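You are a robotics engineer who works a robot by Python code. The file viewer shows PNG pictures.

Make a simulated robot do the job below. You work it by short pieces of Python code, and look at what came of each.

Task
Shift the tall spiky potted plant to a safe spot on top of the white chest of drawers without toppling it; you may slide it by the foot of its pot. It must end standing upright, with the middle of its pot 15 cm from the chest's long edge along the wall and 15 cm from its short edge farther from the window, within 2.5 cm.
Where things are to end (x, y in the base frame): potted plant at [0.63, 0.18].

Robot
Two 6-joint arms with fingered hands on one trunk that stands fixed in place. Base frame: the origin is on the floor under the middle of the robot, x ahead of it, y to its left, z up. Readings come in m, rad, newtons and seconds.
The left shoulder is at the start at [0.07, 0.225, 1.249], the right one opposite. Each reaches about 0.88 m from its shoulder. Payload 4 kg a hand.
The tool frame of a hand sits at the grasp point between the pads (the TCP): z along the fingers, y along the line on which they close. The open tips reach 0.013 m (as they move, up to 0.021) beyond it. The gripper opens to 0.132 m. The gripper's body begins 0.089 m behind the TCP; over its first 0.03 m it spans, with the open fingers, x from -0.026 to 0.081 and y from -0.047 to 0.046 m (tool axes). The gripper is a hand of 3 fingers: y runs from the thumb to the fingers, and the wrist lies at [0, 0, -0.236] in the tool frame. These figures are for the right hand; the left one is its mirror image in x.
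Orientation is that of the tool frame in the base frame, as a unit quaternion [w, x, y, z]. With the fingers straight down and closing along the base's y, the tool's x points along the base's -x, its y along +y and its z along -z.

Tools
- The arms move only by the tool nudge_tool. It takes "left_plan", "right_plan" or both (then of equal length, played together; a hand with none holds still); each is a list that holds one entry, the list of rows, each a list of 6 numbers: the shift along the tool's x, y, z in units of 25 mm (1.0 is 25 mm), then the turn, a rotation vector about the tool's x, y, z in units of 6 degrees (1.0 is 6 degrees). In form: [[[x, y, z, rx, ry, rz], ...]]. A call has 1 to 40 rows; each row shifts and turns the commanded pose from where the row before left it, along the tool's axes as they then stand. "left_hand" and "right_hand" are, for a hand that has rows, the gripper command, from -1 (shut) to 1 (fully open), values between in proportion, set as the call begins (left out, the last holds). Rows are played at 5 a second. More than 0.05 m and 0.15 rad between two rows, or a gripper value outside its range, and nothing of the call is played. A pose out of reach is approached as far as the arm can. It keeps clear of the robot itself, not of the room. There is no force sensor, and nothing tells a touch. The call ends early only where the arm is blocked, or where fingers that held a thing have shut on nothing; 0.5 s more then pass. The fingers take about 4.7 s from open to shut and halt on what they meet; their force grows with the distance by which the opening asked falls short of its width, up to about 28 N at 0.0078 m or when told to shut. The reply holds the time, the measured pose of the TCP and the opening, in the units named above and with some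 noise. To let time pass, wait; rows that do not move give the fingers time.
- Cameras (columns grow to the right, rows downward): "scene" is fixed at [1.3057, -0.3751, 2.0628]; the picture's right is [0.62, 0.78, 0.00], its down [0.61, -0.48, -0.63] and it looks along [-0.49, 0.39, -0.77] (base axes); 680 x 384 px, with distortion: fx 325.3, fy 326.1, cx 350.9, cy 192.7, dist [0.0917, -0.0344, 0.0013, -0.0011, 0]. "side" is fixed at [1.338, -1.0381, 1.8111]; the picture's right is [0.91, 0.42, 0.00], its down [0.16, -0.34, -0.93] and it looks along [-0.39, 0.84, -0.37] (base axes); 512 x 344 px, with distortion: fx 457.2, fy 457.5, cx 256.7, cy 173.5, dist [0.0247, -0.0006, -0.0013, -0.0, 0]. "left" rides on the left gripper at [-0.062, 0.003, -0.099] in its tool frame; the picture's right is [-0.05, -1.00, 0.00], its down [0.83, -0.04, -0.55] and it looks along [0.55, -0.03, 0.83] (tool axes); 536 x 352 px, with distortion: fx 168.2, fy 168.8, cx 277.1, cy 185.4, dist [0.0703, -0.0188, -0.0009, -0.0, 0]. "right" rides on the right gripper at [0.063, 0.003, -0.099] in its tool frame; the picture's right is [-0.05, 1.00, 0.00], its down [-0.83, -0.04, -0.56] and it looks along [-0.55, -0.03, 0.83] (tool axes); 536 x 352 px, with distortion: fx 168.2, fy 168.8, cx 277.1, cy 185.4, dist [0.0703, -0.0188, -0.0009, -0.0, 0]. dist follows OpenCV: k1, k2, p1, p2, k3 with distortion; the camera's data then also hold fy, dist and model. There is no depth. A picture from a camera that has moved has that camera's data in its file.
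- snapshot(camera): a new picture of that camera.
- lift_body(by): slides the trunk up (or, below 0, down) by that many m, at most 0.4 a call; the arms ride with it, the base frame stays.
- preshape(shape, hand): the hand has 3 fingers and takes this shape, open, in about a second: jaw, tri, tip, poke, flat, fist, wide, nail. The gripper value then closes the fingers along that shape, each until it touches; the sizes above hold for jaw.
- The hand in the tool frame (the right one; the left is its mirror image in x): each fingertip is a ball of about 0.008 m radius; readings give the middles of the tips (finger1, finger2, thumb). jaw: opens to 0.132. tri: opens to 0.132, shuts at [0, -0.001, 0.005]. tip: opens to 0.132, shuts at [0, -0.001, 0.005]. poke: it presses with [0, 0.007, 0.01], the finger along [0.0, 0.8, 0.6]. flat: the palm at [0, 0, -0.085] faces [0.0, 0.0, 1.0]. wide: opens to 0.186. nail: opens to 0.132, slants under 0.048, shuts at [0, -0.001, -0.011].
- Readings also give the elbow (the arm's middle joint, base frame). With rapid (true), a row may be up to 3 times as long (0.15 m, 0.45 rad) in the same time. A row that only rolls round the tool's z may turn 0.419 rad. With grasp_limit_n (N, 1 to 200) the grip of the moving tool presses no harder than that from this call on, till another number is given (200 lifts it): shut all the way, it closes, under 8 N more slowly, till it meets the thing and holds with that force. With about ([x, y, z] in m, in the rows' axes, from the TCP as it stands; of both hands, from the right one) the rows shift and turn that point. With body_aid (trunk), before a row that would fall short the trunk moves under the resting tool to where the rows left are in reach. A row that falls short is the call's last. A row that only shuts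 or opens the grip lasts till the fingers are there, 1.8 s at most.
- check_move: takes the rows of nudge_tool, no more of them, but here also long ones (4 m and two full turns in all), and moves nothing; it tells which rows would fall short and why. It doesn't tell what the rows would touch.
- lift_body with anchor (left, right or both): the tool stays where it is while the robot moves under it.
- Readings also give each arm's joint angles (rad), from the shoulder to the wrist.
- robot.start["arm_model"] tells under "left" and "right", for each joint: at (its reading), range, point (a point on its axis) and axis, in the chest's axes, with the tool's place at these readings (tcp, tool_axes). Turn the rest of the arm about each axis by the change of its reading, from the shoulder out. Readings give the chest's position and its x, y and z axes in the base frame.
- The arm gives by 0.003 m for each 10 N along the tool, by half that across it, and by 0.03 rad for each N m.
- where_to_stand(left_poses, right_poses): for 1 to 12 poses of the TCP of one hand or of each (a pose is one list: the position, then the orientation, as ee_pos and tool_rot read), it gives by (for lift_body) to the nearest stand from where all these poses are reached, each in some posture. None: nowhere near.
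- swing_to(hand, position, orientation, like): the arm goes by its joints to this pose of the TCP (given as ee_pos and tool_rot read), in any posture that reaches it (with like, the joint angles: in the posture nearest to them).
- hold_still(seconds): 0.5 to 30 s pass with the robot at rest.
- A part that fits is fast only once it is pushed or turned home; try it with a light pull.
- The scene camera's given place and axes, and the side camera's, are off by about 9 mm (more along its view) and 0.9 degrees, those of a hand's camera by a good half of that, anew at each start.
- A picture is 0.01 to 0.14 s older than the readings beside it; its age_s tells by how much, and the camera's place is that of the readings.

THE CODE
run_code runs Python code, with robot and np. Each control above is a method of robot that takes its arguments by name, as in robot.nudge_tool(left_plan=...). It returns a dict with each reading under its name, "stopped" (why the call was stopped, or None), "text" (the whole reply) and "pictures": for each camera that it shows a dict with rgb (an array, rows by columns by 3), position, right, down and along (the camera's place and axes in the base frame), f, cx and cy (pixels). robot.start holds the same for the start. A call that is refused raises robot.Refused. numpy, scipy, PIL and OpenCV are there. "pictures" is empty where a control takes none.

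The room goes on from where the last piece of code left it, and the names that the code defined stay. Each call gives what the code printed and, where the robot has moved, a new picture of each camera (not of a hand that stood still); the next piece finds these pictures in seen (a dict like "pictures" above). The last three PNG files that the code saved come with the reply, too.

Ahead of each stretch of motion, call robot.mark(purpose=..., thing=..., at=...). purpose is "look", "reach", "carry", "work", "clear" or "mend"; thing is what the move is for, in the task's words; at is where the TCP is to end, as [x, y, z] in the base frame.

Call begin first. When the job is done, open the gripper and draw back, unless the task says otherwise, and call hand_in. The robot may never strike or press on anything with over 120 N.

Request:
begin()

```text
The code runs in /workdir/runs/start0.
t: 0.0
left_ee_pos: [0.5442, 0.2245, 1.383]
left_tool_rot: [0.001, 0.0, 1.0, -0.001]
left_grip_width: 0.1318
left_shape: jaw
left_fingertips: [[-0.0117, 0.0741, 0.0043], [0.0121, 0.0739, 0.0042], [-0.0003, -0.0749, 0.0037]]
left_joint angles: [2.693, 0.0, 0.0, 0.923, 0.0, -1.766, 1.571]
left_elbow: [0.2386, 0.2262, 1.5282]
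right_ee_pos: [0.5034, -0.1182, 1.4439]
right_tool_rot: [0.001, 0.001, 1.0, 0.0]
right_grip_width: 0.1319
right_shape: jaw
right_fingertips: [[0.0125, 0.0743, 0.0051], [-0.0122, 0.0736, 0.0047], [0.0005, -0.0753, 0.0033]]
right_joint angles: [2.716, -0.19, 0.0, 0.712, 0.188, -1.988, -1.414]
right_elbow: [0.2287, -0.1637, 1.5261]
trunk travel left (down, up): [-0.782, 0.058]
chest position: [0.0009, -0.0012, 1.2485]
chest axes: [[1.0, -0.0002, -0.0008], [0.0002, 1.0, 0.0005], [0.0008, -0.0005, 1.0]]
at 0 s; pictures: scene, right, left, side
```

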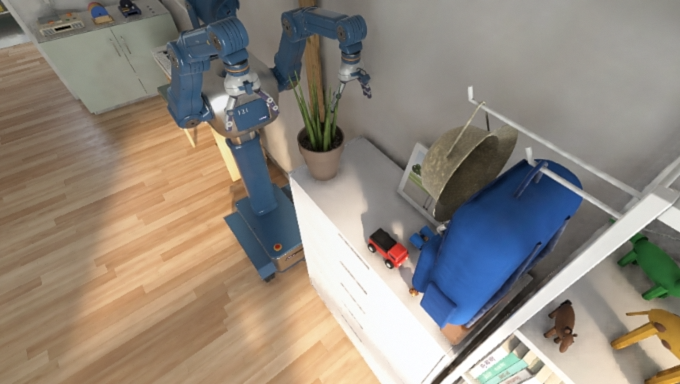

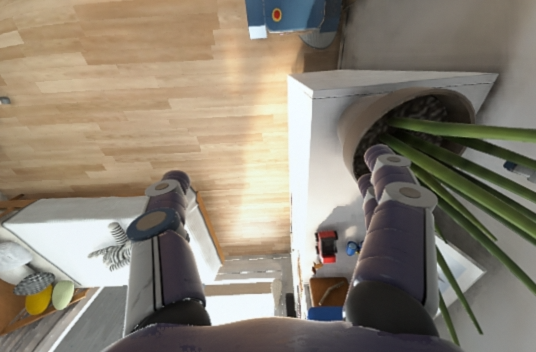

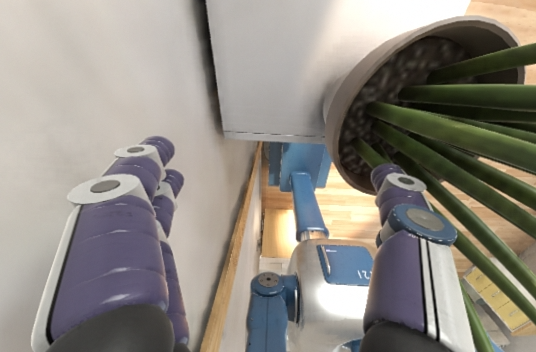

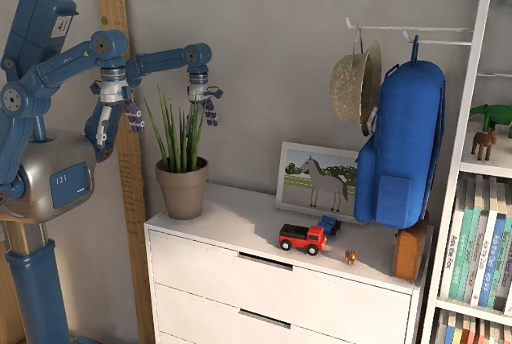

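```python
import cv2, json
from PIL import Image
S=robot.start
for k,v in S.items():
    if k not in('pictures','text'): print(k,v)
P=S['pictures']
for k,v in P.items():
    print(k,{a:(b if a!='rgb' else b.shape) for a,b in v.items()})
def crop(pic,box,s,name):
    im=Image.fromarray(pic['rgb']).crop(box); im=im.resize((im.width*s,im.height*s),Image.BICUBIC); im.save(name)
crop(P['scene'],(260,60,460,260),5,'a.png')
crop(P['side'],(120,70,320,270),5,'b.png')
crop(P['right'],(260,0,536,352),3,'c.png')
```

```text
stopped None
t 0.0
left_ee_pos [0.5442, 0.2245, 1.383]
left_tool_rot [0.001, 0.0, 1.0, -0.001]
left_grip_width 0.1318
left_shape jaw
left_fingertips [[-0.0117, 0.0741, 0.0043], [0.0121, 0.0739, 0.0042], [-0.0003, -0.0749, 0.0037]]
left_joint angles [2.693, 0.0, 0.0, 0.923, 0.0, -1.766, 1.571]
left_elbow [0.2386, 0.2262, 1.5282]
right_ee_pos [0.5034, -0.1182, 1.4439]
right_tool_rot [0.001, 0.001, 1.0, 0.0]
right_grip_width 0.1319
right_shape jaw
right_fingertips [[0.0125, 0.0743, 0.0051], [-0.0122, 0.0736, 0.0047], [0.0005, -0.0753, 0.0033]]
right_joint angles [2.716, -0.19, 0.0, 0.712, 0.188, -1.988, -1.414]
right_elbow [0.2287, -0.1637, 1.5261]
trunk travel left (down, up) [-0.782, 0.058]
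chest position [0.0009, -0.0012, 1.2485]
chest axes [[1.0, -0.0002, -0.0008], [0.0002, 1.0, 0.0005], [0.0008, -0.0005, 1.0]]
arm_model {'left': {'at': [2.69357, 0.0, 0.0, 0.9238, 0.0, -1.76662, 1.5708], 'range': [[-1.15192, 2.96706], [-0.40143, 2.56563], [0.0, 0.0], [0.03491, 2.51327], [-2.86234, 2.86234], [-2.00713, 2.00713], [-3.00197, 3.00197]], 'point': [[0.0689, 0.1556, 0.0001], [0.0689, 0.2256, 0.0001], [0.1108, 0.2257, 0.0874], [0.2355, 0.2258, 0.278], [0.3291, 0.2258, 0.3275], [0.5407, 0.2259, 0.3703], [0.5409, 0.2258, 0.3153]], 'axis': [[0.0, -1.0, 0.0005], [-0.9016, 0.0002, 0.4325], [0.0, 0.0, 0.0], [0.0, 1.0, -0.0006], [-0.9801, -0.0001, -0.1984], [0.0, -1.0, 0.0005], [-0.0039, 0.0005, 1.0]], 'slides': [False, False, False, False, False, False, False], 'tcp': [0.5416, 0.2257, 0.134], 'tool_axes': [[-1.0, 0.0, -0.0039], [0.0, 1.0, -0.0005], [0.0039, -0.0005, -1.0]]}, 'right': {'at': [2.71521, -0.18954, 0.0, 0.71157, 0.18815, -1.98741, -1.41302], 'range': [[-1.15192, 2.96706], [-0.40143, 2.56563], [0.0, 0.0], [0.03491, 2.51327], [-2.86234, 2.86234], [-2.00713, 2.00713], [-3.00197, 3.00197]], 'point': [[0.0689, -0.1544, 0.0003], [0.0689, -0.2244, 0.0003], [0.1082, -0.2061, 0.0869], [0.227, -0.1634, 0.2764], [0.3059, -0.1452, 0.3447], [0.5006, -0.1144, 0.4327], [0.5008, -0.1144, 0.3777]], 'axis': [[0.0, -1.0, 0.0005], [0.9108, -0.0002, -0.4129], [0.0, 0.0, 0.0], [-0.0778, 0.982, -0.1721], [0.9019, 0.1429, 0.4076], [0.1559, -0.9878, 0.0013], [0.0034, -0.0008, -1.0]], 'slides': [False, False, False, False, False, False, False], 'tcp': [0.5014, -0.1146, 0.1964], 'tool_axes': [[-1.0, 0.0013, -0.0034], [0.0013, 1.0, -0.0008], [0.0034, -0.0008, -1.0]]}}
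scene {'position': array([ 1.3057, -0.3751,  2.0628]), 'right': array([0.6235, 0.7818, 0.    ]), 'down': array([ 0.6057, -0.4831, -0.6322]), 'along': array([-0.4943,  0.3942, -0.7748]), 'f': 325.3, 'cx': 350.9, 'cy': 192.7, 'fy': 326.1, 'dist': array([ 0.0917, -0.0344,  0.0013, -0.0011,  0.    ]), 'model': 'radial', 'age_s': 0.059, 'rgb': (384, 680, 3)}
right {'position': array([ 0.44  , -0.1124,  1.5423]), 'right': array([0.0532, 0.9986, 0.0019]), 'down': array([ 0.8293, -0.0452,  0.557 ]), 'along': array([ 0.5563, -0.0281, -0.8305]), 'f': 168.2, 'cx': 277.1, 'cy': 185.4, 'fy': 168.8, 'dist': array([ 0.0703, -0.0188, -0.0009, -0.    ,  0.    ]), 'model': 'radial', 'age_s': 0.032, 'rgb': (352, 536, 3)}
left {'position': array([0.6079, 0.2267, 1.4822]), 'right': array([ 5.110e-02, -9.987e-01, -7.000e-04]), 'down': array([-0.8318, -0.0428,  0.5535]), 'along': array([-0.5527, -0.0277, -0.8329]), 'f': 168.2, 'cx': 277.1, 'cy': 185.4, 'fy': 168.8, 'dist': array([ 0.0703, -0.0188, -0.0009, -0.    ,  0.    ]), 'model': 'radial', 'age_s': 0.029, 'rgb': (352, 536, 3)}
side {'position': array([ 1.338 , -1.0381,  1.8111]), 'right': array([0.9052, 0.4249, 0.    ]), 'down': array([ 0.1592, -0.3391, -0.9272]), 'along': array([-0.3939,  0.8393, -0.3746]), 'f': 457.2, 'cx': 256.7, 'cy': 173.5, 'fy': 457.5, 'dist': array([ 0.0247, -0.0006, -0.0013, -0.    ,  0.    ]), 'model': 'radial', 'age_s': 0.088, 'rgb': (344, 512, 3)}
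at 0 s; pictures: a.png, b.png, c.png
```

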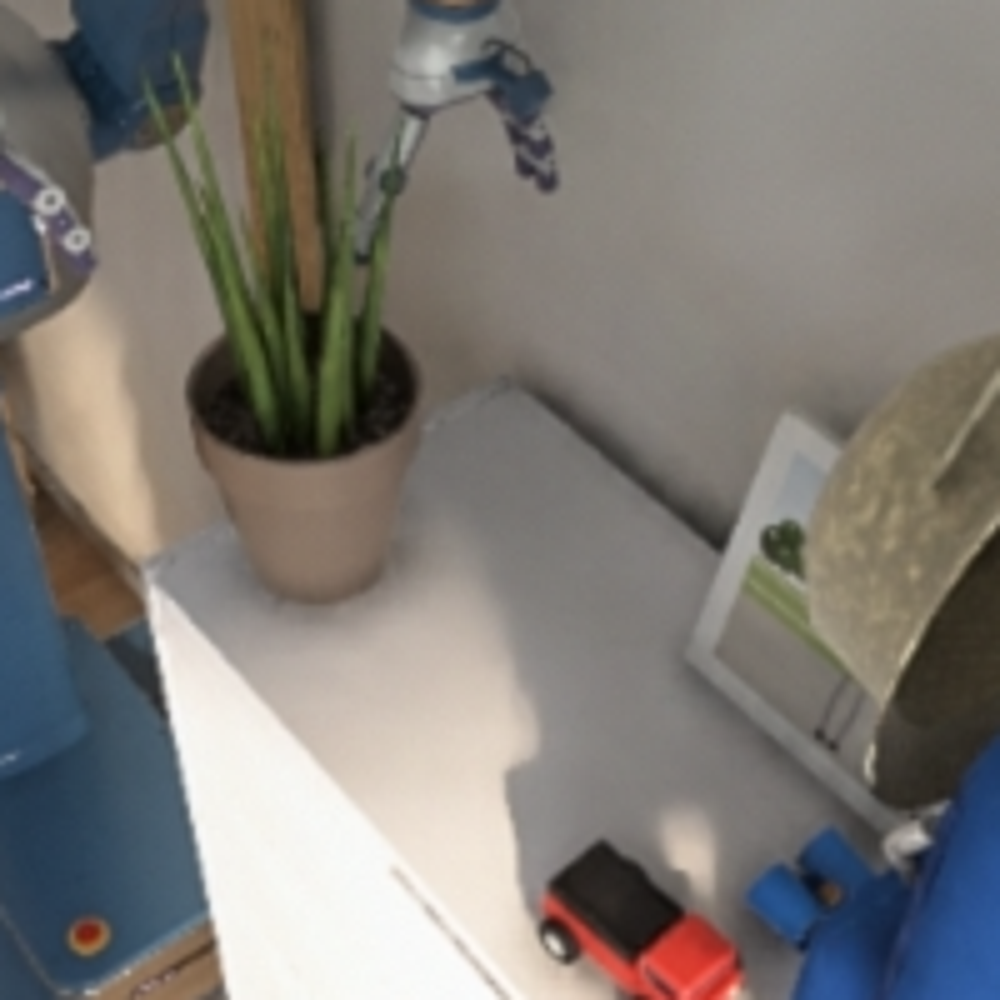

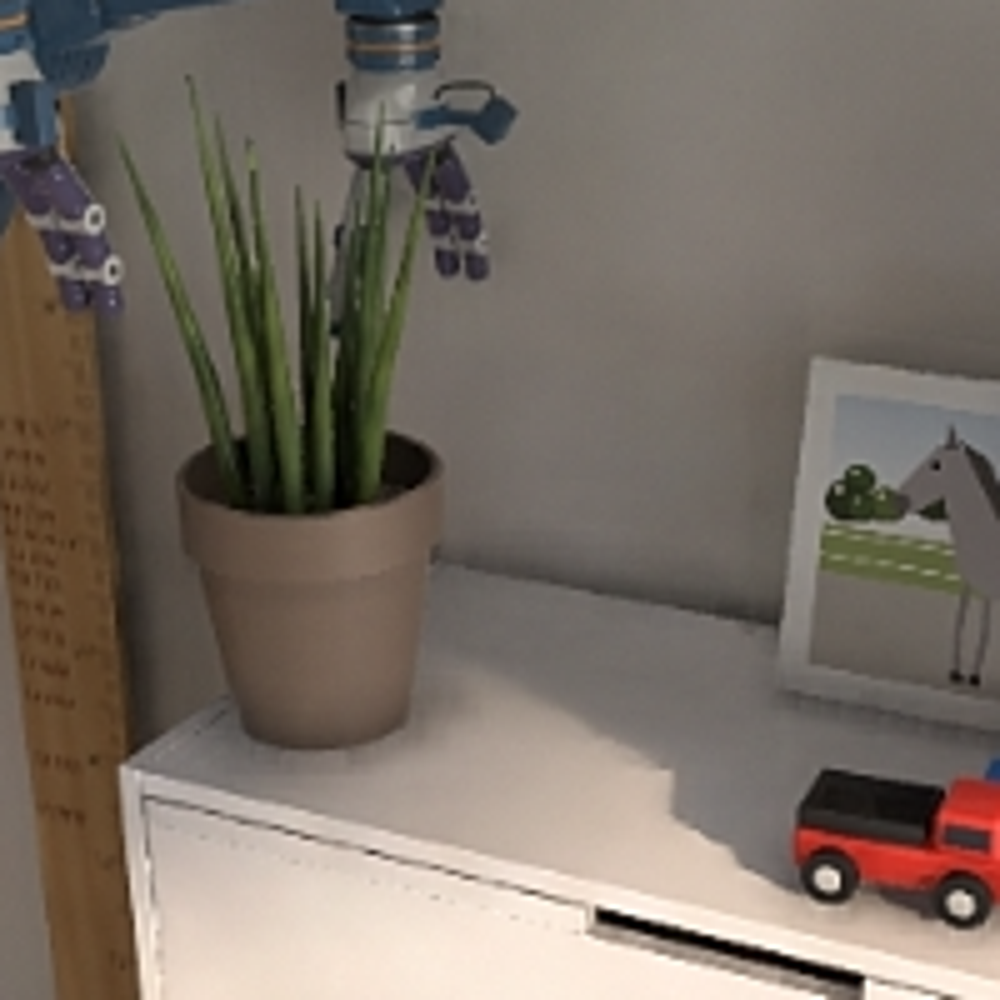

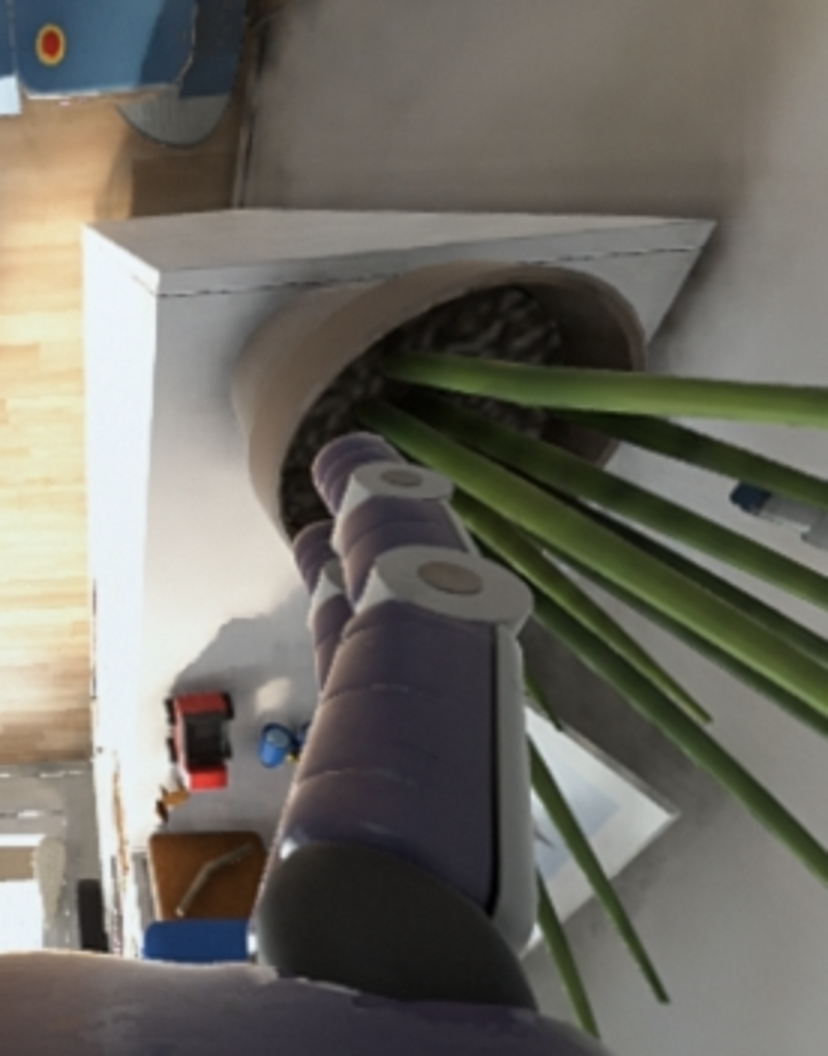

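```python
from scipy.optimize import least_squares
from scipy.spatial.transform import Rotation as Rot
def KR(p):
    K=np.array([[p['f'],0,p['cx']],[0,p['fy'],p['cy']],[0,0,1.]]); R=np.array([p['right'],p['down'],p['along']]); return K,R
def ray(p,uv):
    K,R=KR(p); n=cv2.undistortPointsIter(np.array([[uv]],float),K,np.array(p['dist'],float),None,None,(3,100,1e-9))[0,0]
    d=R.T@np.array([n[0],n[1],1]); return np.array(p['position']),d/np.linalg.norm(d)
def proj(p,X):
    K,R=KR(p); X=np.atleast_2d(X); Xc=(X-p['position'])@R.T
    return cv2.projectPoints(Xc.reshape(-1,1,3),np.zeros(3),np.zeros(3),K,np.array(p['dist'],float))[0][:,0]
def tri(obs):
    A=np.zeros((3,3));b=np.zeros(3)
    for p,uv in obs:
        o,d=ray(p,uv);M=np.eye(3)-np.outer(d,d);A+=M;b+=M@o
    X=np.linalg.solve(A,b)
    return X,[np.round(proj(p,X)[0]-uv,1) for p,uv in obs]
def onz(p,uv,z):
    o,d=ray(p,uv); return o+d*(z-o[2])/d[2]
print(tri([(P['scene'],(289.2,173.6)),(P['side'],(144,223.2)),(P['right'],(313,90.3))]))
print(tri([(P['scene'],(361,134.6)),(P['left'],(224,139)),(P['right'],(498.3,73.3))]))
crop(P['left'],(200,0,536,260),3,'a.png')
crop(P['side'],(130,150,450,344),3,'b.png')
crop(P['scene'],(270,120,560,384),4,'c.png')
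```

```text
(array([ 0.48039937, -0.03297954,  1.12681696]), [array([-2. ,  0.2]), array([1.5, 0.3]), array([ 2.1, -0.3])])
(array([0.47937839, 0.33728117, 1.11869856]), [array([-0.5,  1.1]), array([-0.5,  0.7]), array([2.6, 0.3])])
at 0 s; pictures: a.png, b.png, c.png
```

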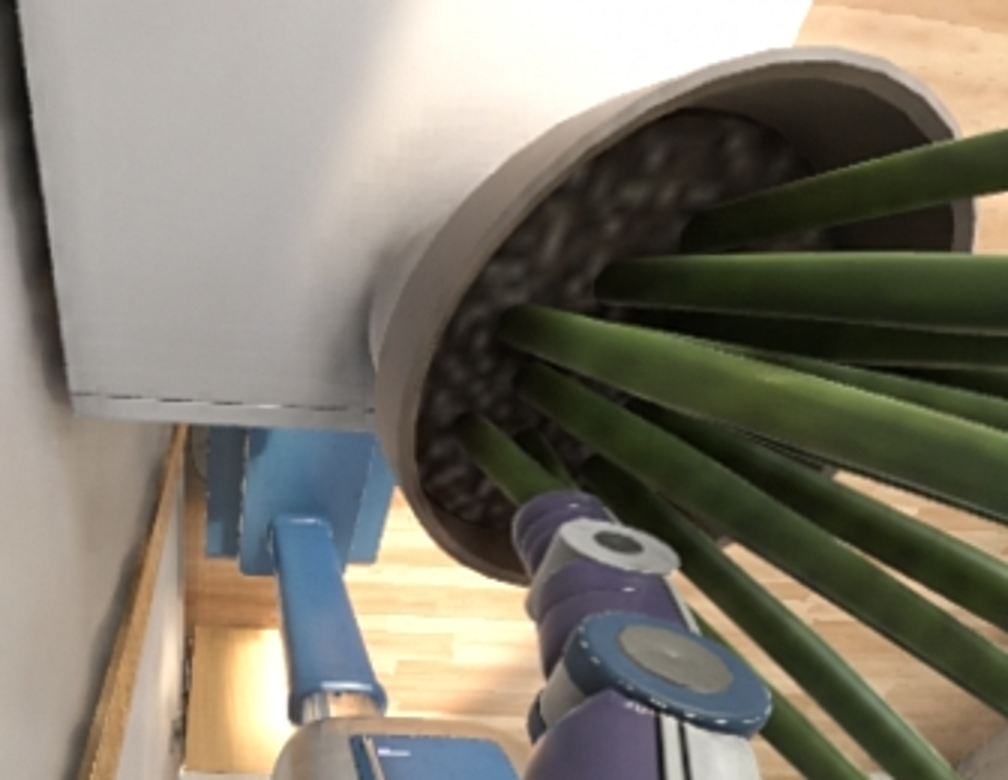

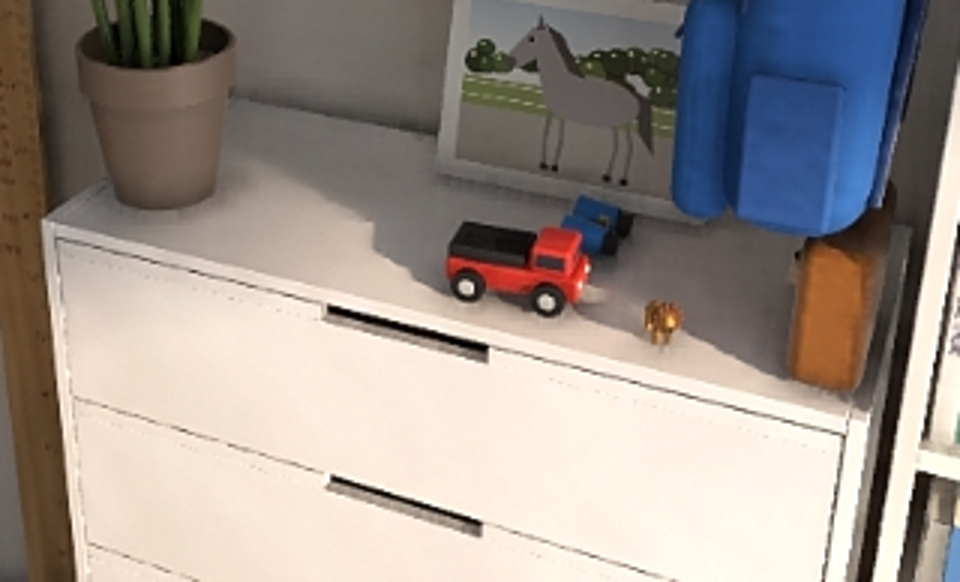

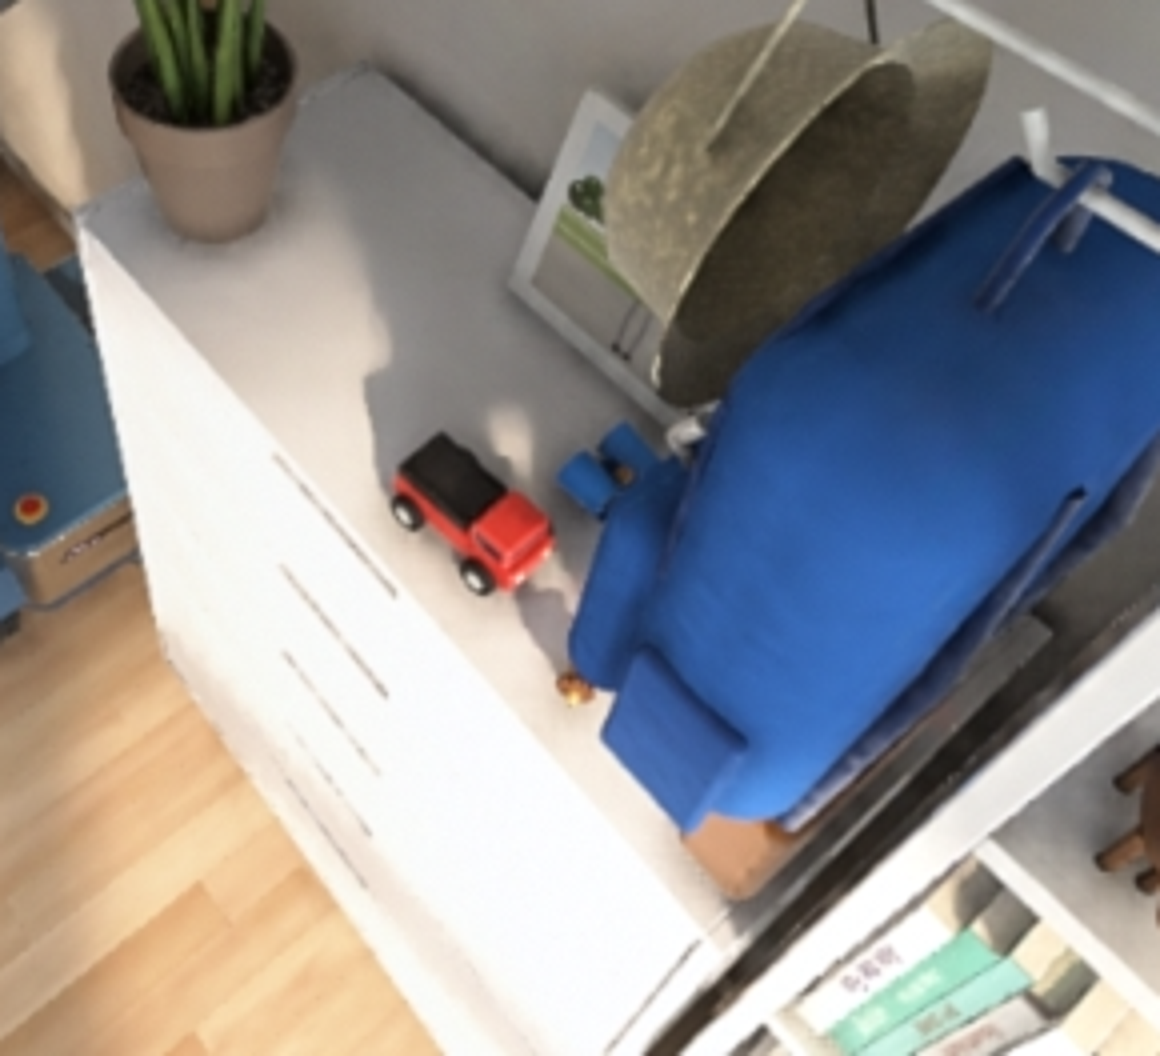

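```python
def c2(x0,y0,s,pts): return [((x+.5)/s-.5+x0,(y+.5)/s-.5+y0) for x,y in pts]
rim={'scene':c2(260,60,5,[(186,395),(300,463),(424,385),(395,335),(222,335),(230,449),(380,446)]),
     'side':c2(120,70,5,[(177,482),(300,517),(445,466),(390,431),(210,445),(230,510),(400,499)]),
     'left':c2(200,0,3,[(800,47),(890,62),(955,125),(975,220),(700,70),(480,572)]),
     'right':c2(260,0,3,[(560,266),(620,297),(647,355),(612,455)])}
base={'side':c2(120,70,5,[(246,730),(270,744),(320,751),(370,742),(405,720)]),
      'scene':c2(260,60,5,[(270,588),(315,603),(360,593),(383,566)])}
corn={'A':{'scene':(289.2,173.6),'side':(144,223.2),'right':(313,90.3)},
      'B':{'scene':(361,134.6),'left':(224.3,138.3),'right':(498.3,73.3)},
      'C':{'scene':c2(270,120,4,[(727,957)])[0],'side':c2(130,150,3,[(866,420)])[0]},
      'D':{'scene':c2(270,120,4,[(1052,630)])[0],'side':c2(130,150,3,[(911,227)])[0]}}
cams=['scene','side','left','right']
def adj(p,e):
    q=dict(p); Rm=Rot.from_rotvec(e[3:]).as_matrix()
    q['position']=p['position']+e[:3]
    for k in('right','down','along'): q[k]=Rm@p[k]
    return q
th=np.linspace(0,2*np.pi,1441)
def circ(x,y,z,r): return np.c_[x+r*np.cos(th),y+r*np.sin(th),np.full_like(th,z)]
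def dcirc(p,C,pts):
    U=proj(p,C); cen=U.mean(0); out=[]
    for uv in pts:
        i=np.argmin(np.linalg.norm(U[:-1]-uv,axis=1)); t=U[i+1]-U[i]; t/=np.linalg.norm(t)
        out.append((uv[0]-U[i,0])*t[1]-(uv[1]-U[i,1])*t[0])
    return out
def res(v):
    x,y,zt,h,rt,rb,x0,x1,y0,y1=v[:10]; r=[]
    Q={c:adj(P[c],v[10+6*i:16+6*i]) for i,c in enumerate(cams)}
    for c,pts in rim.items(): r+=dcirc(Q[c],circ(x,y,zt+h,rt),pts)
    for c,pts in base.items(): r+=dcirc(Q[c],circ(x,y,zt,rb),pts)
    CC={'A':(x0,y0,zt),'B':(x0,y1,zt),'C':(x1,y0,zt),'D':(x1,y1,zt)}
    for k,o in corn.items():
        for c,uv in o.items(): r+=list(proj(Q[c],np.array(CC[k]))[0]-uv)
    r=list(np.array(r)/0.6)
    for i,c in enumerate(cams):
        s=1 if i<2 else .55
        e=v[10+6*i:16+6*i]; r+=list(e[:3]/(.006*s))+list(e[3:]/(np.radians(.55)*s))
    return np.array(r)
v0=np.r_[.55,.07,1.12,.15,.075,.05,.48,1.28,-.035,.335,np.zeros(24)]
sol=least_squares(res,v0,x_scale=0.01); print(sol.x[:10].round(4), sol.cost); print(res(sol.x).round(1))
print(np.sqrt(np.diag(np.linalg.inv(sol.jac.T@sol.jac)))[:10].round(4))
E={c:sol.x[10+6*i:16+6*i] for i,c in enumerate(cams)}
Q={c:adj(P[c],E[c]) for c in cams}
for n,a,b in [('tip1',(148,80),(118,135)),('tip2',(178,55),(189,75)),('tipR',(395,165),(432,150)),('tip4',(354,130),(381,103))]:
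    print(n,tri([(Q['scene'],c2(260,60,5,[a])[0]),(Q['side'],c2(120,70,5,[b])[0])]))
print('frame',tri([(Q['scene'],c2(260,60,5,[(686,657)])[0]),(Q['side'],c2(120,70,5,[(779,686)])[0])]),tri([(Q['scene'],c2(260,60,5,[(786,410)])[0]),(Q['side'],c2(120,70,5,[(812,357)])[0])]))
print('truck wheel',tri([(Q['scene'],c2(260,60,5,[(555,940)])[0]),(Q['side'],c2(120,70,5,[(826,878)])[0])]))
```

```text
[ 0.5595  0.0801  1.1282  0.1726  0.0823  0.0519  0.4847  1.3037 -0.0347
  0.3293] 15.963347184075689
[-0.3  1.5 -0.1  0.3  0.2  0.8  0.4  0.  -0.1 -0.9  0.5 -0.   0.5  0.
  0.1 -0.8  0.   0.5  0.2 -0.5 -0.6  1.  -0.4  0.7 -0.9  0.2  0.2  0.2
 -0.3  0.2  0.4  0.1  0.5 -1.7 -2.   0.6 -0.2 -0.3 -0.5  0.2 -0.1 -0.2
 -0.4 -0.5  0.4  0.2 -1.   0.2  0.9  0.7  0.4 -0.5 -0.5  0.6 -0.1 -0.
  0.4 -0.6  1.3  0.1 -0.2 -0.9  0.1  0.2 -0.5 -1.  -0.7 -1.  -0.2 -0.
 -0.7  0.6  0.8  1.5  0.  -0.8 -0.9]
[0.0024 0.0027 0.0035 0.0016 0.0006 0.0013 0.0028 0.0034 0.0026 0.0036]
tip1 (array([0.47289675, 0.03725463, 1.5085559 ]), [array([-1. , -1.2]), array([1.1, 1. ])])
tip2 (array([0.52957507, 0.03196265, 1.55131081]), [array([-0.4, -0.5]), array([0.5, 0.4])])
tipR (array([0.64046247, 0.10595964, 1.50619895]), [array([0.6, 0.7]), array([-0.6, -0.6])])
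tip4 (array([0.62444898, 0.08550904, 1.53302876]), [array([-0.6, -0.7]), array([0.7, 0.6])])
frame (array([0.81554076, 0.23182492, 1.1345598 ]), [array([0.3, 0.3]), array([-0.4, -0.2])]) (array([0.81522514, 0.28425393, 1.34817971]), [array([-0., -0.]), array([0.1, 0. ])])
truck wheel (array([ 9.41207833e-01, -8.91802750e-04,  1.14477510e+00]), [array([0.3, 0.3]), array([-0.4, -0.2])])
at 0 s; pictures: none, as the robot has not moved
```

```python
def avg(cam,n=5):
    ps=[robot.snapshot(camera=cam)['pictures'][cam] for _ in range(n)]
    q=dict(ps[-1]); q['rgb']=np.mean([p['rgb'].astype(float) for p in ps],0).round().astype(np.uint8); return q
A={c:avg(c) for c in ['scene','side','left']}
crop(A['scene'],(275,55,375,165),9,'a.png')
crop(A['side'],(130,75,230,185),9,'b.png')
crop(A['left'],(0,0,536,352),2,'c.png')
AM=S['arm_model']; CP=np.array(S['chest position'])
def fk(h,q,full=False):
    m=AM[h]; R=np.eye(3); t=np.zeros(3); pts=[]
    for i in range(7):
        a=np.array(m['axis'][i]); p=np.array(m['point'][i]); pts.append(R@p+t+CP)
        if np.linalg.norm(a)<.5: continue
        Ri=Rot.from_rotvec(a/np.linalg.norm(a)*(q[i]-m['at'][i])).as_matrix()
        t=R@(p-Ri@p)+t; R=R@Ri
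    X=R@np.array(m['tcp'])+t+CP; T=R@np.array(m['tool_axes']).T
    return (X,T,pts) if full else (X,T)
idx=[0,1,3,4,5,6]
def ik(h,X,T,q0):
    def f(v):
        q=np.zeros(7);q[idx]=v;x,t=fk(h,q);return np.r_[x-X,.3*Rot.from_matrix(t@T.T).as_rotvec()]
    s=least_squares(f,np.array(q0)[idx]);q=np.zeros(7);q[idx]=s.x;return q,np.linalg.norm(s.fun)
def ori(yaw,pit):
    y,p=np.radians([yaw,pit]); z=np.array([np.cos(y)*np.cos(p),np.sin(y)*np.cos(p),-np.sin(p)]); yy=np.array([np.sin(y),-np.cos(y),0]); return np.c_[np.cross(yy,z),yy,z]
pot0=np.array([.5595,.080]); goal=np.array([.632,.18]); ZT=1.128
for yaw in(60,70,76,80):
    T=ori(yaw,17); d=np.array([np.cos(np.radians(yaw)),np.sin(np.radians(yaw))])
    for c,b in((pot0,.11),(pot0,.045),(goal,.045),(goal,.16)):
        for q0 in ([2.4,-.2,0,1.7,1.9,-1.2,-1.4],[2.4,-.2,0,1.7,-1.9,-1.2,-1.4]):
            q,e=ik('right',np.r_[c-b*d,ZT+.03],T,q0); print(yaw,q.round(2),round(e,4),end=' | ')
        print()
```

```text
60 [ 2.63 -0.1   0.    2.28  2.04 -1.18 -1.2 ] 0.0 | 60 [ 2.63 -0.1   0.    2.28 -4.25 -1.18 -1.2 ] 0.0 | 
60 [ 2.6  -0.41  0.    2.13  2.22 -1.26 -1.  ] 0.0 | 60 [ 2.6  -0.41  0.    2.13 -4.07 -1.26 -1.  ] 0.0 | 
60 [ 2.47 -0.6   0.    1.73  2.33 -1.09 -0.76] 0.0 | 60 [ 2.47 -0.6   0.    1.73 -3.95 -1.09 -0.76] 0.0 | 
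60 [ 2.57 -0.37  0.    2.08  2.19 -1.23 -0.99] 0.0 | 60 [ 2.57 -0.37  0.    2.08 -4.09 -1.23 -0.99] 0.0 | 
70 [ 2.54  0.05  0.    2.08  1.71 -1.13 -1.1 ] 0.0 | 70 [ 2.54  0.05  0.    2.08 -4.58 -1.13 -1.1 ] 0.0 | 
70 [ 2.51 -0.23  0.    1.98  1.92 -1.23 -1.  ] 0.0 | 70 [ 2.51 -0.23  0.    1.98 -4.36 -1.23 -1.  ] 0.0 | 
70 [ 2.36 -0.44  0.    1.58  2.05 -1.12 -0.74] 0.0 | 70 [ 2.36 -0.44  0.    1.58 -4.24 -1.12 -0.74] 0.0 | 
70 [ 2.44 -0.16  0.    1.85  1.84 -1.18 -0.94] 0.0 | 70 [ 2.44 -0.16  0.    1.85 -4.44 -1.18 -0.94] 0.0 | 
76 [ 2.48  0.09  0.    1.95  1.54 -1.16 -1.01] 0.0 | 76 [ 2.48  0.09  0.    1.95 -4.74 -1.16 -1.01] 0.0 | 
76 [ 2.45 -0.17  0.    1.88  1.76 -1.24 -0.96] 0.0 | 76 [ 2.45 -0.17  0.    1.88 -4.52 -1.24 -0.96] 0.0 | 
76 [ 2.29 -0.38  0.    1.46  1.88 -1.15 -0.7 ] 0.0 | 76 [ 2.29 -0.38  0.    1.46 -4.4  -1.15 -0.7 ] 0.0 | 
76 [ 2.36 -0.1   0.    1.69  1.67 -1.2  -0.86] 0.0 | 76 [ 2.36 -0.1   0.    1.69 -4.62 -1.2  -0.86] 0.0 | 
80 [ 2.44  0.1   0.    1.85  1.45 -1.2  -0.95] 0.0 | 80 [ 2.44  0.1   0.    1.85 -4.83 -1.2  -0.95] 0.0 | 
80 [ 2.42 -0.14  0.    1.8   1.67 -1.26 -0.92] 0.0 | 80 [ 2.42 -0.14  0.    1.8  -4.61 -1.26 -0.92] 0.0 | 
80 [ 2.23 -0.34  0.    1.37  1.78 -1.18 -0.66] 0.0 | 80 [ 2.23 -0.34  0.    1.37 -4.5  -1.18 -0.66] 0.0 | 
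80 [ 2.3  -0.07  0.    1.56  1.56 -1.24 -0.79] 0.0 | 80 [ 2.3  -0.07  0.    1.56 -4.72 -1.24 -0.79] 0.0 |
at 0 s; pictures: a.png, b.png, c.png
```

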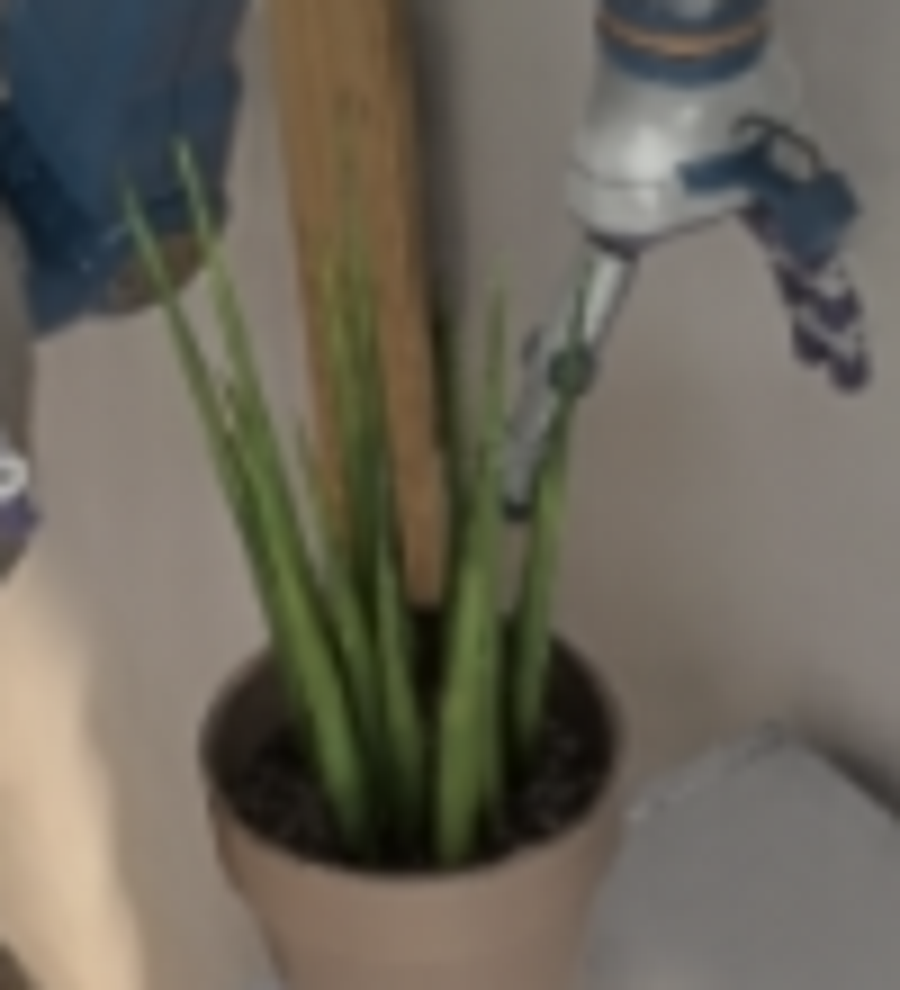

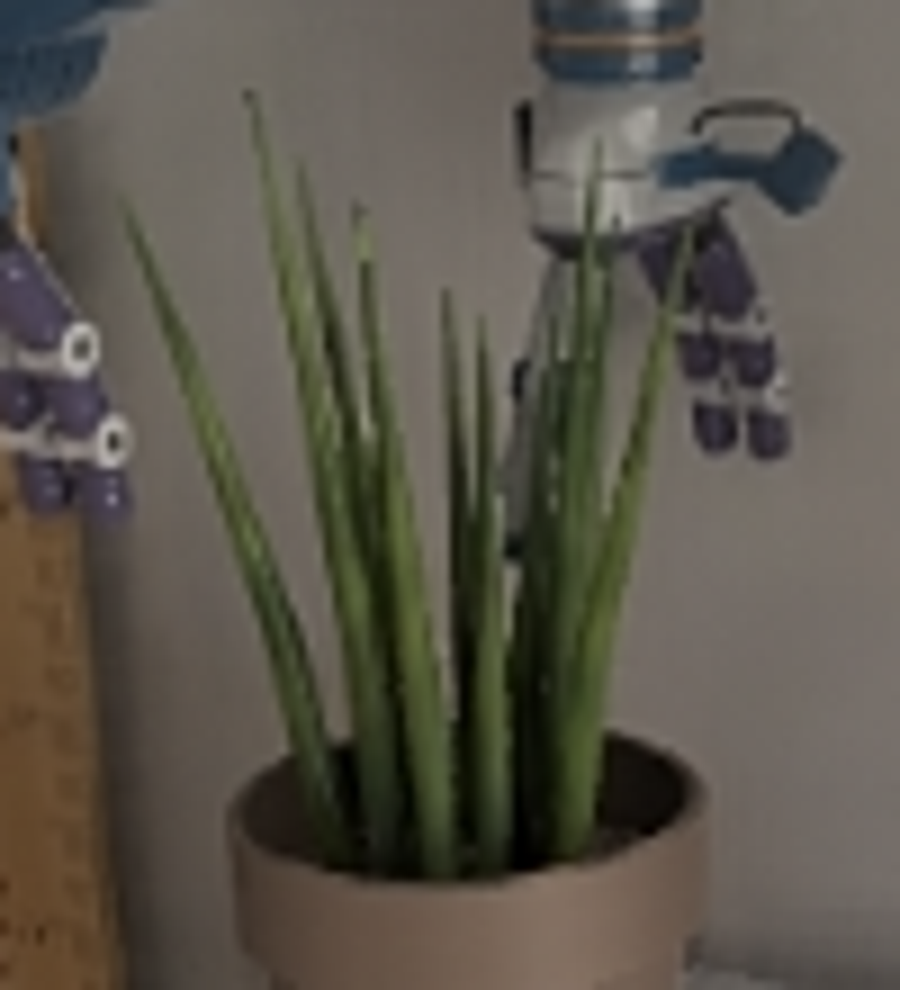

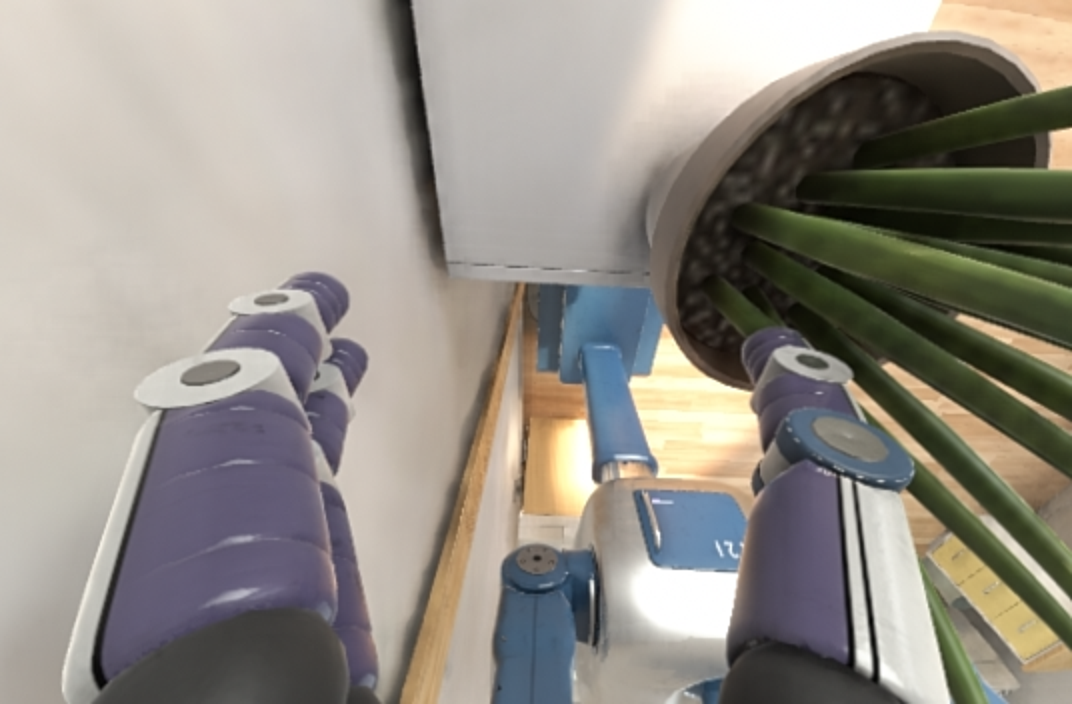

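```python
sc=c2(275,55,9,[(124,180),(178,140),(343,100),(330,230),(222,365),(298,425),(382,490),(435,280),(500,270),(592,262),(483,540),(370,260)])
sd=c2(130,75,9,[(120,195),(250,90),(298,158),(358,203),(446,288),(481,316),(553,315),(599,140),(617,213),(693,225)])
for i,a in enumerate(sc):
    for j,b in enumerate(sd):
        X,e=tri([(Q['scene'],a),(Q['side'],b)])
        if np.abs(e).max()<1.8 and np.linalg.norm(X[:2]-pot0)<.13: print(i,j,X.round(3),np.abs(e).max(),proj(Q['left'],X).round(),proj(Q['right'],X).round())
for uv in[(222,351),(201,351),(235,270),(250,200)]:
    o,d=ray(Q['left'],uv); print([ (o+d*(y-o[1])/d[1]).round(3) for y in(.31,.33,.35)])
o,d=ray(Q['side'],(141,150));print([ (o+d*(y-o[1])/d[1]).round(3) for y in(.31,.33,.35)])
o,d=ray(Q['side'],(117,150));print([ (o+d*(y-o[1])/d[1]).round(3) for y in(.31,.33,.35)])
```

```text
0 0 [0.472 0.036 1.511] 0.8 [[-2269. -1723.]] [[-276.  196.]]
0 1 [ 0.553 -0.002  1.561] 0.1 [[52925. 23068.]] [[240. 154.]]
1 0 [0.443 0.073 1.5  ] 1.1 [[418. 334.]] [[-11858.   2493.]]
1 1 [0.53  0.03  1.553] 0.2 [[1915875. 1113240.]] [[-1287.  -563.]]
2 2 [0.476 0.125 1.509] 0.0 [[184.  57.]] [[-11572.    447.]]
3 3 [0.534 0.079 1.506] 0.5 [[-88982. -49987.]] [[566. 250.]]
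4 3 [ 0.597 -0.004  1.526] 1.5 [[90785. 16654.]] [[479. 382.]]
5 4 [0.61  0.016 1.5  ] 0.3 [[1885481.  138156.]] [[464. 332.]]
5 5 [0.615 0.017 1.496] 1.6 [[2102255.   86594.]] [[457. 328.]]
6 6 [0.644 0.023 1.493] 0.5 [[58526. -4891.]] [[444. 337.]]
7 4 [0.536 0.119 1.471] 0.3 [[544. 333.]] [[609. 218.]]
7 7 [0.638 0.057 1.544] 1.3 [[-22. 158.]] [[530. 401.]]
8 4 [0.517 0.155 1.457] 1.4 [[448. 351.]] [[579. 183.]]
8 5 [0.523 0.157 1.452] 0.6 [[440. 329.]] [[600. 185.]]
8 7 [0.623 0.087 1.534] 0.3 [[ 31. 149.]] [[551. 361.]]
9 6 [0.529 0.194 1.445] 0.5 [[344. 296.]] [[578. 184.]]
9 8 [0.589 0.148 1.495] 0.1 [[27638186.  8949280.]] [[584. 277.]]
[array([0.142, 0.31 , 1.371]), array([0.033, 0.33 , 1.345]), array([-0.075,  0.35 ,  1.32 ])]
[array([0.29 , 0.31 , 1.405]), array([0.216, 0.33 , 1.388]), array([0.142, 0.35 , 1.371])]
[array([0.187, 0.31 , 1.239]), array([0.09 , 0.33 , 1.182]), array([-0.008,  0.35 ,  1.126])]
[array([0.191, 0.31 , 0.965]), array([0.094, 0.33 , 0.844]), array([-0.003,  0.35 ,  0.724])]
[array([0.213, 0.31 , 1.223]), array([0.196, 0.33 , 1.214]), array([0.18 , 0.35 , 1.205])]
[array([0.092, 0.31 , 1.205]), array([0.073, 0.33 , 1.196]), array([0.055, 0.35 , 1.187])]
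at 0 s; pictures: none, as the robot has not moved
```

```python
def Rq(q): return Rot.from_quat([q[1],q[2],q[3],q[0]]).as_matrix()
def rows(poses):
    out=[]
    for (X0,T0),(X1,T1) in zip(poses[:-1],poses[1:]):
        out.append([float(v) for v in np.r_[T0.T@(X1-X0)/.025,Rot.from_matrix(T0.T@T1).as_rotvec()/np.radians(6)]])
    return out
def ease(n): s=np.linspace(0,1,n+1); return s*s*(3-2*s)
YAW=77; TP=ori(YAW,18); dh=np.array([np.cos(np.radians(YAW)),np.sin(np.radians(YAW))])
pre=np.r_[pot0-.11*dh,ZT+.05]
qR0=np.array(AM['right']['at']); qL0=np.array(AM['left']['at'])
qR1,e=ik('right',pre,TP,[2.48,.09,0,1.95,1.54,-1.16,-1.01]); print(qR1.round(2),e)
qL1=qL0.copy(); qL1[0]=2.92; qL1[3]=1.85; qL1[5]=-1.42
N=22
def jpath(h,q0,q1,X0,T0,X1=None):
    off=X0-fk(h,q0)[0]; ro=Rot.from_matrix(T0@fk(h,q0)[1].T).as_rotvec(); out=[]
    for s in ease(N):
        X,T=fk(h,q0+(q1-q0)*s); out.append((X+off*(1-s),Rot.from_rotvec(ro*(1-s)).as_matrix()@T))
    return out
pR=jpath('right',qR0,qR1,np.array(S['right_ee_pos']),Rq(S['right_tool_rot']))
pL=jpath('left',qL0,qL1,np.array(S['left_ee_pos']),Rq(S['left_tool_rot']))
hp=np.array([[x,y,z] for x in(-.028,.028) for y in(-.084,.082) for z in(.013,-.04)]+[[.085,0,-.089],[.085,0,-.12]])
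for (X,T),(XL,TL) in zip(pR,pL):
    W=hp@T.T+X; d=np.linalg.norm(W[:,:2]-pot0,axis=1); i=d.argmin()
    WL=(hp*[-1,1,1])@TL.T+XL; dl=np.linalg.norm(WL[:,:2]-pot0,axis=1); j=dl.argmin()
    print(X.round(3),round(d[i],3),W[i,2].round(3),W[:,2].min().round(3),'|',XL.round(3),dl[j].round(3),WL[j,2].round(3))
print(np.round(fk('left',qL1,True)[2],3), WL.max(0))
rR,rL=rows(pR),rows(pL)
print(np.linalg.norm(np.array(rR)[:,:3],axis=1).max()*.025,np.linalg.norm(np.array(rR)[:,3:],axis=1).max()*.1047)
print(robot.check_move(left_plan=[rL],right_plan=[rR])['text'])
```

```text
[ 2.53  0.09  0.    1.92  1.49 -1.16 -0.93] 6.173919011229564e-12
[ 0.503 -0.118  1.444] 0.12 1.431 1.431 | [0.544 0.224 1.383] 0.062 1.37
[ 0.504 -0.117  1.442] 0.118 1.429 1.428 | [0.544 0.224 1.382] 0.062 1.369
[ 0.506 -0.115  1.435] 0.115 1.424 1.419 | [0.542 0.224 1.379] 0.061 1.366
[ 0.508 -0.11   1.425] 0.11 1.417 1.405 | [0.54  0.224 1.374] 0.061 1.361
[ 0.511 -0.104  1.412] 0.104 1.407 1.386 | [0.536 0.224 1.368] 0.061 1.354
[ 0.514 -0.097  1.396] 0.096 1.396 1.365 | [0.532 0.224 1.36 ] 0.06 1.345
[ 0.516 -0.088  1.379] 0.088 1.384 1.341 | [0.526 0.224 1.35 ] 0.061 1.389
[ 0.518 -0.078  1.362] 0.08 1.372 1.316 | [0.52  0.224 1.34 ] 0.061 1.378
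[ 0.52  -0.067  1.345] 0.073 1.359 1.292 | [0.512 0.224 1.329] 0.063 1.366
[ 0.521 -0.057  1.329] 0.068 1.346 1.269 | [0.503 0.224 1.317] 0.065 1.354
[ 0.522 -0.046  1.313] 0.058 1.357 1.249 | [0.493 0.224 1.305] 0.069 1.341
[ 0.524 -0.037  1.298] 0.049 1.347 1.231 | [0.483 0.224 1.293] 0.074 1.328
[ 0.526 -0.029  1.285] 0.045 1.337 1.216 | [0.471 0.224 1.281] 0.081 1.315
[ 0.529 -0.023  1.271] 0.048 1.324 1.203 | [0.459 0.224 1.269] 0.088 1.302
[ 0.531 -0.019  1.257] 0.056 1.31 1.192 | [0.447 0.224 1.258] 0.097 1.29
[ 0.534 -0.018  1.244] 0.068 1.294 1.183 | [0.435 0.224 1.248] 0.106 1.279
[ 0.536 -0.018  1.23 ] 0.08 1.276 1.174 | [0.423 0.224 1.238] 0.116 1.269
[ 0.537 -0.019  1.217] 0.092 1.258 1.167 | [0.412 0.224 1.23 ] 0.125 1.26
[ 0.537 -0.021  1.205] 0.102 1.24 1.161 | [0.402 0.224 1.223] 0.133 1.252
[ 0.537 -0.023  1.194] 0.11 1.224 1.155 | [0.394 0.224 1.217] 0.14 1.246
[ 0.536 -0.025  1.185] 0.116 1.212 1.151 | [0.387 0.224 1.212] 0.146 1.241
[ 0.535 -0.027  1.18 ] 0.12 1.204 1.148 | [0.383 0.224 1.21 ] 0.149 1.238
[ 0.535 -0.027  1.178] 0.121 1.201 1.147 | [0.382 0.224 1.209] 0.15 1.237
[[0.07  0.154 1.249]
 [0.07  0.224 1.249]
 [0.091 0.225 1.343]
 [0.17  0.225 1.557]
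 [0.273 0.225 1.534]
 [0.463 0.225 1.431]
 [0.444 0.224 1.379]] [0.50272255 0.30641318 1.29249533]
0.02025760484639212 0.15459435254145393
every row is in reach
left fingertips at the last pose, as now bent (base frame): [[0.392, 0.299, 1.198], [0.37, 0.299, 1.206], [0.381, 0.15, 1.203]]
right fingertips at the last pose, as now bent (base frame): [[0.61, -0.032, 1.187], [0.608, -0.04, 1.164], [0.464, -0.004, 1.176]]
at 0 s; pictures: scene, side
```

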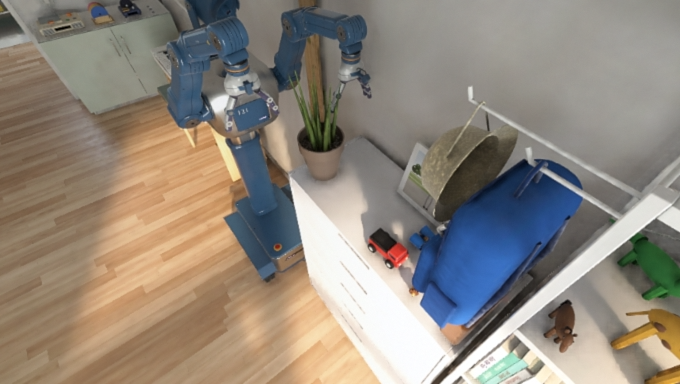

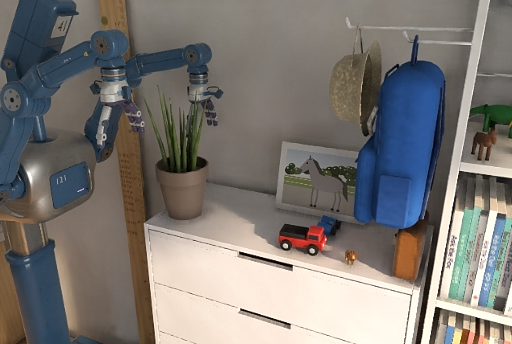

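```python
N=25
def jpath(h,q0,qm,q1,X0,T0):
    off=X0-fk(h,q0)[0]; ro=Rot.from_matrix(T0@fk(h,q0)[1].T).as_rotvec(); out=[]
    for s in ease(N):
        X,T=fk(h,(1-s)**2*q0+2*s*(1-s)*qm+s*s*q1); out.append((X+off*(1-s),Rot.from_rotvec(ro*(1-s)).as_matrix()@T))
    return out
pre=np.r_[pot0-.125*dh,ZT+.052]
qR1,e=ik('right',pre,TP,qR1)
qRm=(qR0+qR1)/2; qRm[1]+=.30
qL1=qL0.copy(); qL1[0]=2.92; qL1[3]=1.78; qL1[5]=-1.72
qLm=qL0.copy(); qLm[0]=2.93; qLm[3]=1.3; qLm[5]=-2.1
pR=jpath('right',qR0,qRm,qR1,np.array(S['right_ee_pos']),Rq(S['right_tool_rot']))
pL=jpath('left',qL0,qLm,qL1,np.array(S['left_ee_pos']),Rq(S['left_tool_rot']))
for (X,T),(XL,TL) in zip(pR,pL):
    W=hp@T.T+X; d=np.linalg.norm(W[:,:2]-pot0,axis=1); i=d.argmin()
    tb=TL@[0,-.08,.012]+XL
    print(X.round(3),round(d[i],3),W[i,2].round(3),W[:,2].min().round(3),'|',XL.round(3),np.linalg.norm(tb[:2]-pot0).round(3),tb[2].round(3))
print(np.round(fk('left',qL1,True)[2],3), ((hp*[-1,1,1])@TL.T+XL).max(0))
rR,rL=rows(pR),rows(pL)
print(np.linalg.norm(np.array(rR)[:,:3],axis=1).max()*.025,np.linalg.norm(np.array(rR)[:,3:],axis=1).max()*.1047)
print(robot.check_move(left_plan=[rL],right_plan=[rR])['text'])
```

```text
[ 0.503 -0.118  1.444] 0.12 1.431 1.431 | [0.544 0.224 1.383] 0.066 1.371
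[ 0.504 -0.119  1.442] 0.12 1.43 1.429 | [0.543 0.224 1.383] 0.067 1.371
[ 0.506 -0.12   1.438] 0.12 1.428 1.422 | [0.538 0.224 1.383] 0.068 1.371
[ 0.509 -0.122  1.432] 0.121 1.424 1.411 | [0.531 0.224 1.383] 0.071 1.371
[ 0.512 -0.123  1.423] 0.122 1.42 1.397 | [0.522 0.224 1.382] 0.075 1.37
[ 0.516 -0.124  1.412] 0.123 1.414 1.38 | [0.511 0.224 1.381] 0.081 1.369
[ 0.52  -0.124  1.4  ] 0.125 1.407 1.362 | [0.499 0.224 1.38 ] 0.089 1.368
[ 0.523 -0.123  1.388] 0.126 1.4 1.342 | [0.487 0.224 1.378] 0.099 1.367
[ 0.526 -0.12   1.375] 0.125 1.405 1.322 | [0.473 0.224 1.376] 0.109 1.364
[ 0.529 -0.115  1.362] 0.121 1.4 1.302 | [0.46  0.224 1.373] 0.121 1.361
[ 0.532 -0.11   1.35 ] 0.117 1.395 1.284 | [0.447 0.224 1.368] 0.132 1.357
[ 0.535 -0.103  1.338] 0.114 1.389 1.268 | [0.435 0.224 1.363] 0.144 1.352
[ 0.537 -0.096  1.326] 0.111 1.381 1.253 | [0.423 0.224 1.357] 0.155 1.346
[ 0.539 -0.089  1.314] 0.111 1.373 1.24 | [0.412 0.224 1.349] 0.165 1.338
[ 0.541 -0.081  1.302] 0.112 1.362 1.228 | [0.401 0.224 1.341] 0.175 1.33
[ 0.543 -0.074  1.289] 0.114 1.348 1.218 | [0.392 0.224 1.331] 0.184 1.321
[ 0.544 -0.068  1.276] 0.117 1.333 1.208 | [0.383 0.224 1.321] 0.193 1.311
[ 0.545 -0.062  1.262] 0.121 1.315 1.199 | [0.375 0.224 1.311] 0.201 1.301
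[ 0.544 -0.057  1.247] 0.124 1.296 1.19 | [0.368 0.224 1.301] 0.208 1.29
[ 0.543 -0.052  1.233] 0.127 1.277 1.181 | [0.362 0.224 1.29 ] 0.214 1.28
[ 0.541 -0.049  1.219] 0.129 1.257 1.173 | [0.356 0.224 1.281] 0.22 1.27
[ 0.539 -0.046  1.207] 0.13 1.24 1.166 | [0.351 0.224 1.272] 0.224 1.262
[ 0.536 -0.044  1.196] 0.131 1.225 1.159 | [0.347 0.224 1.264] 0.228 1.254
[ 0.534 -0.043  1.187] 0.132 1.213 1.154 | [0.344 0.224 1.259] 0.231 1.249
[ 0.532 -0.042  1.182] 0.132 1.205 1.151 | [0.342 0.224 1.255] 0.233 1.245
[ 0.531 -0.042  1.18 ] 0.132 1.203 1.149 | [0.341 0.224 1.254] 0.234 1.244
[[0.07  0.154 1.249]
 [0.07  0.224 1.249]
 [0.091 0.225 1.343]
 [0.17  0.225 1.557]
 [0.275 0.225 1.542]
 [0.471 0.225 1.452]
 [0.441 0.224 1.406]] [0.47821726 0.3064421  1.3078041 ]
0.015250210268354429 0.13303441090296797
every row is in reach
left fingertips at the last pose, as now bent (base frame): [[0.35, 0.299, 1.242], [0.33, 0.299, 1.255], [0.34, 0.15, 1.249]]
right fingertips at the last pose, as now bent (base frame): [[0.607, -0.047, 1.189], [0.605, -0.055, 1.166], [0.46, -0.019, 1.178]]
at 0 s; pictures: scene, side
```

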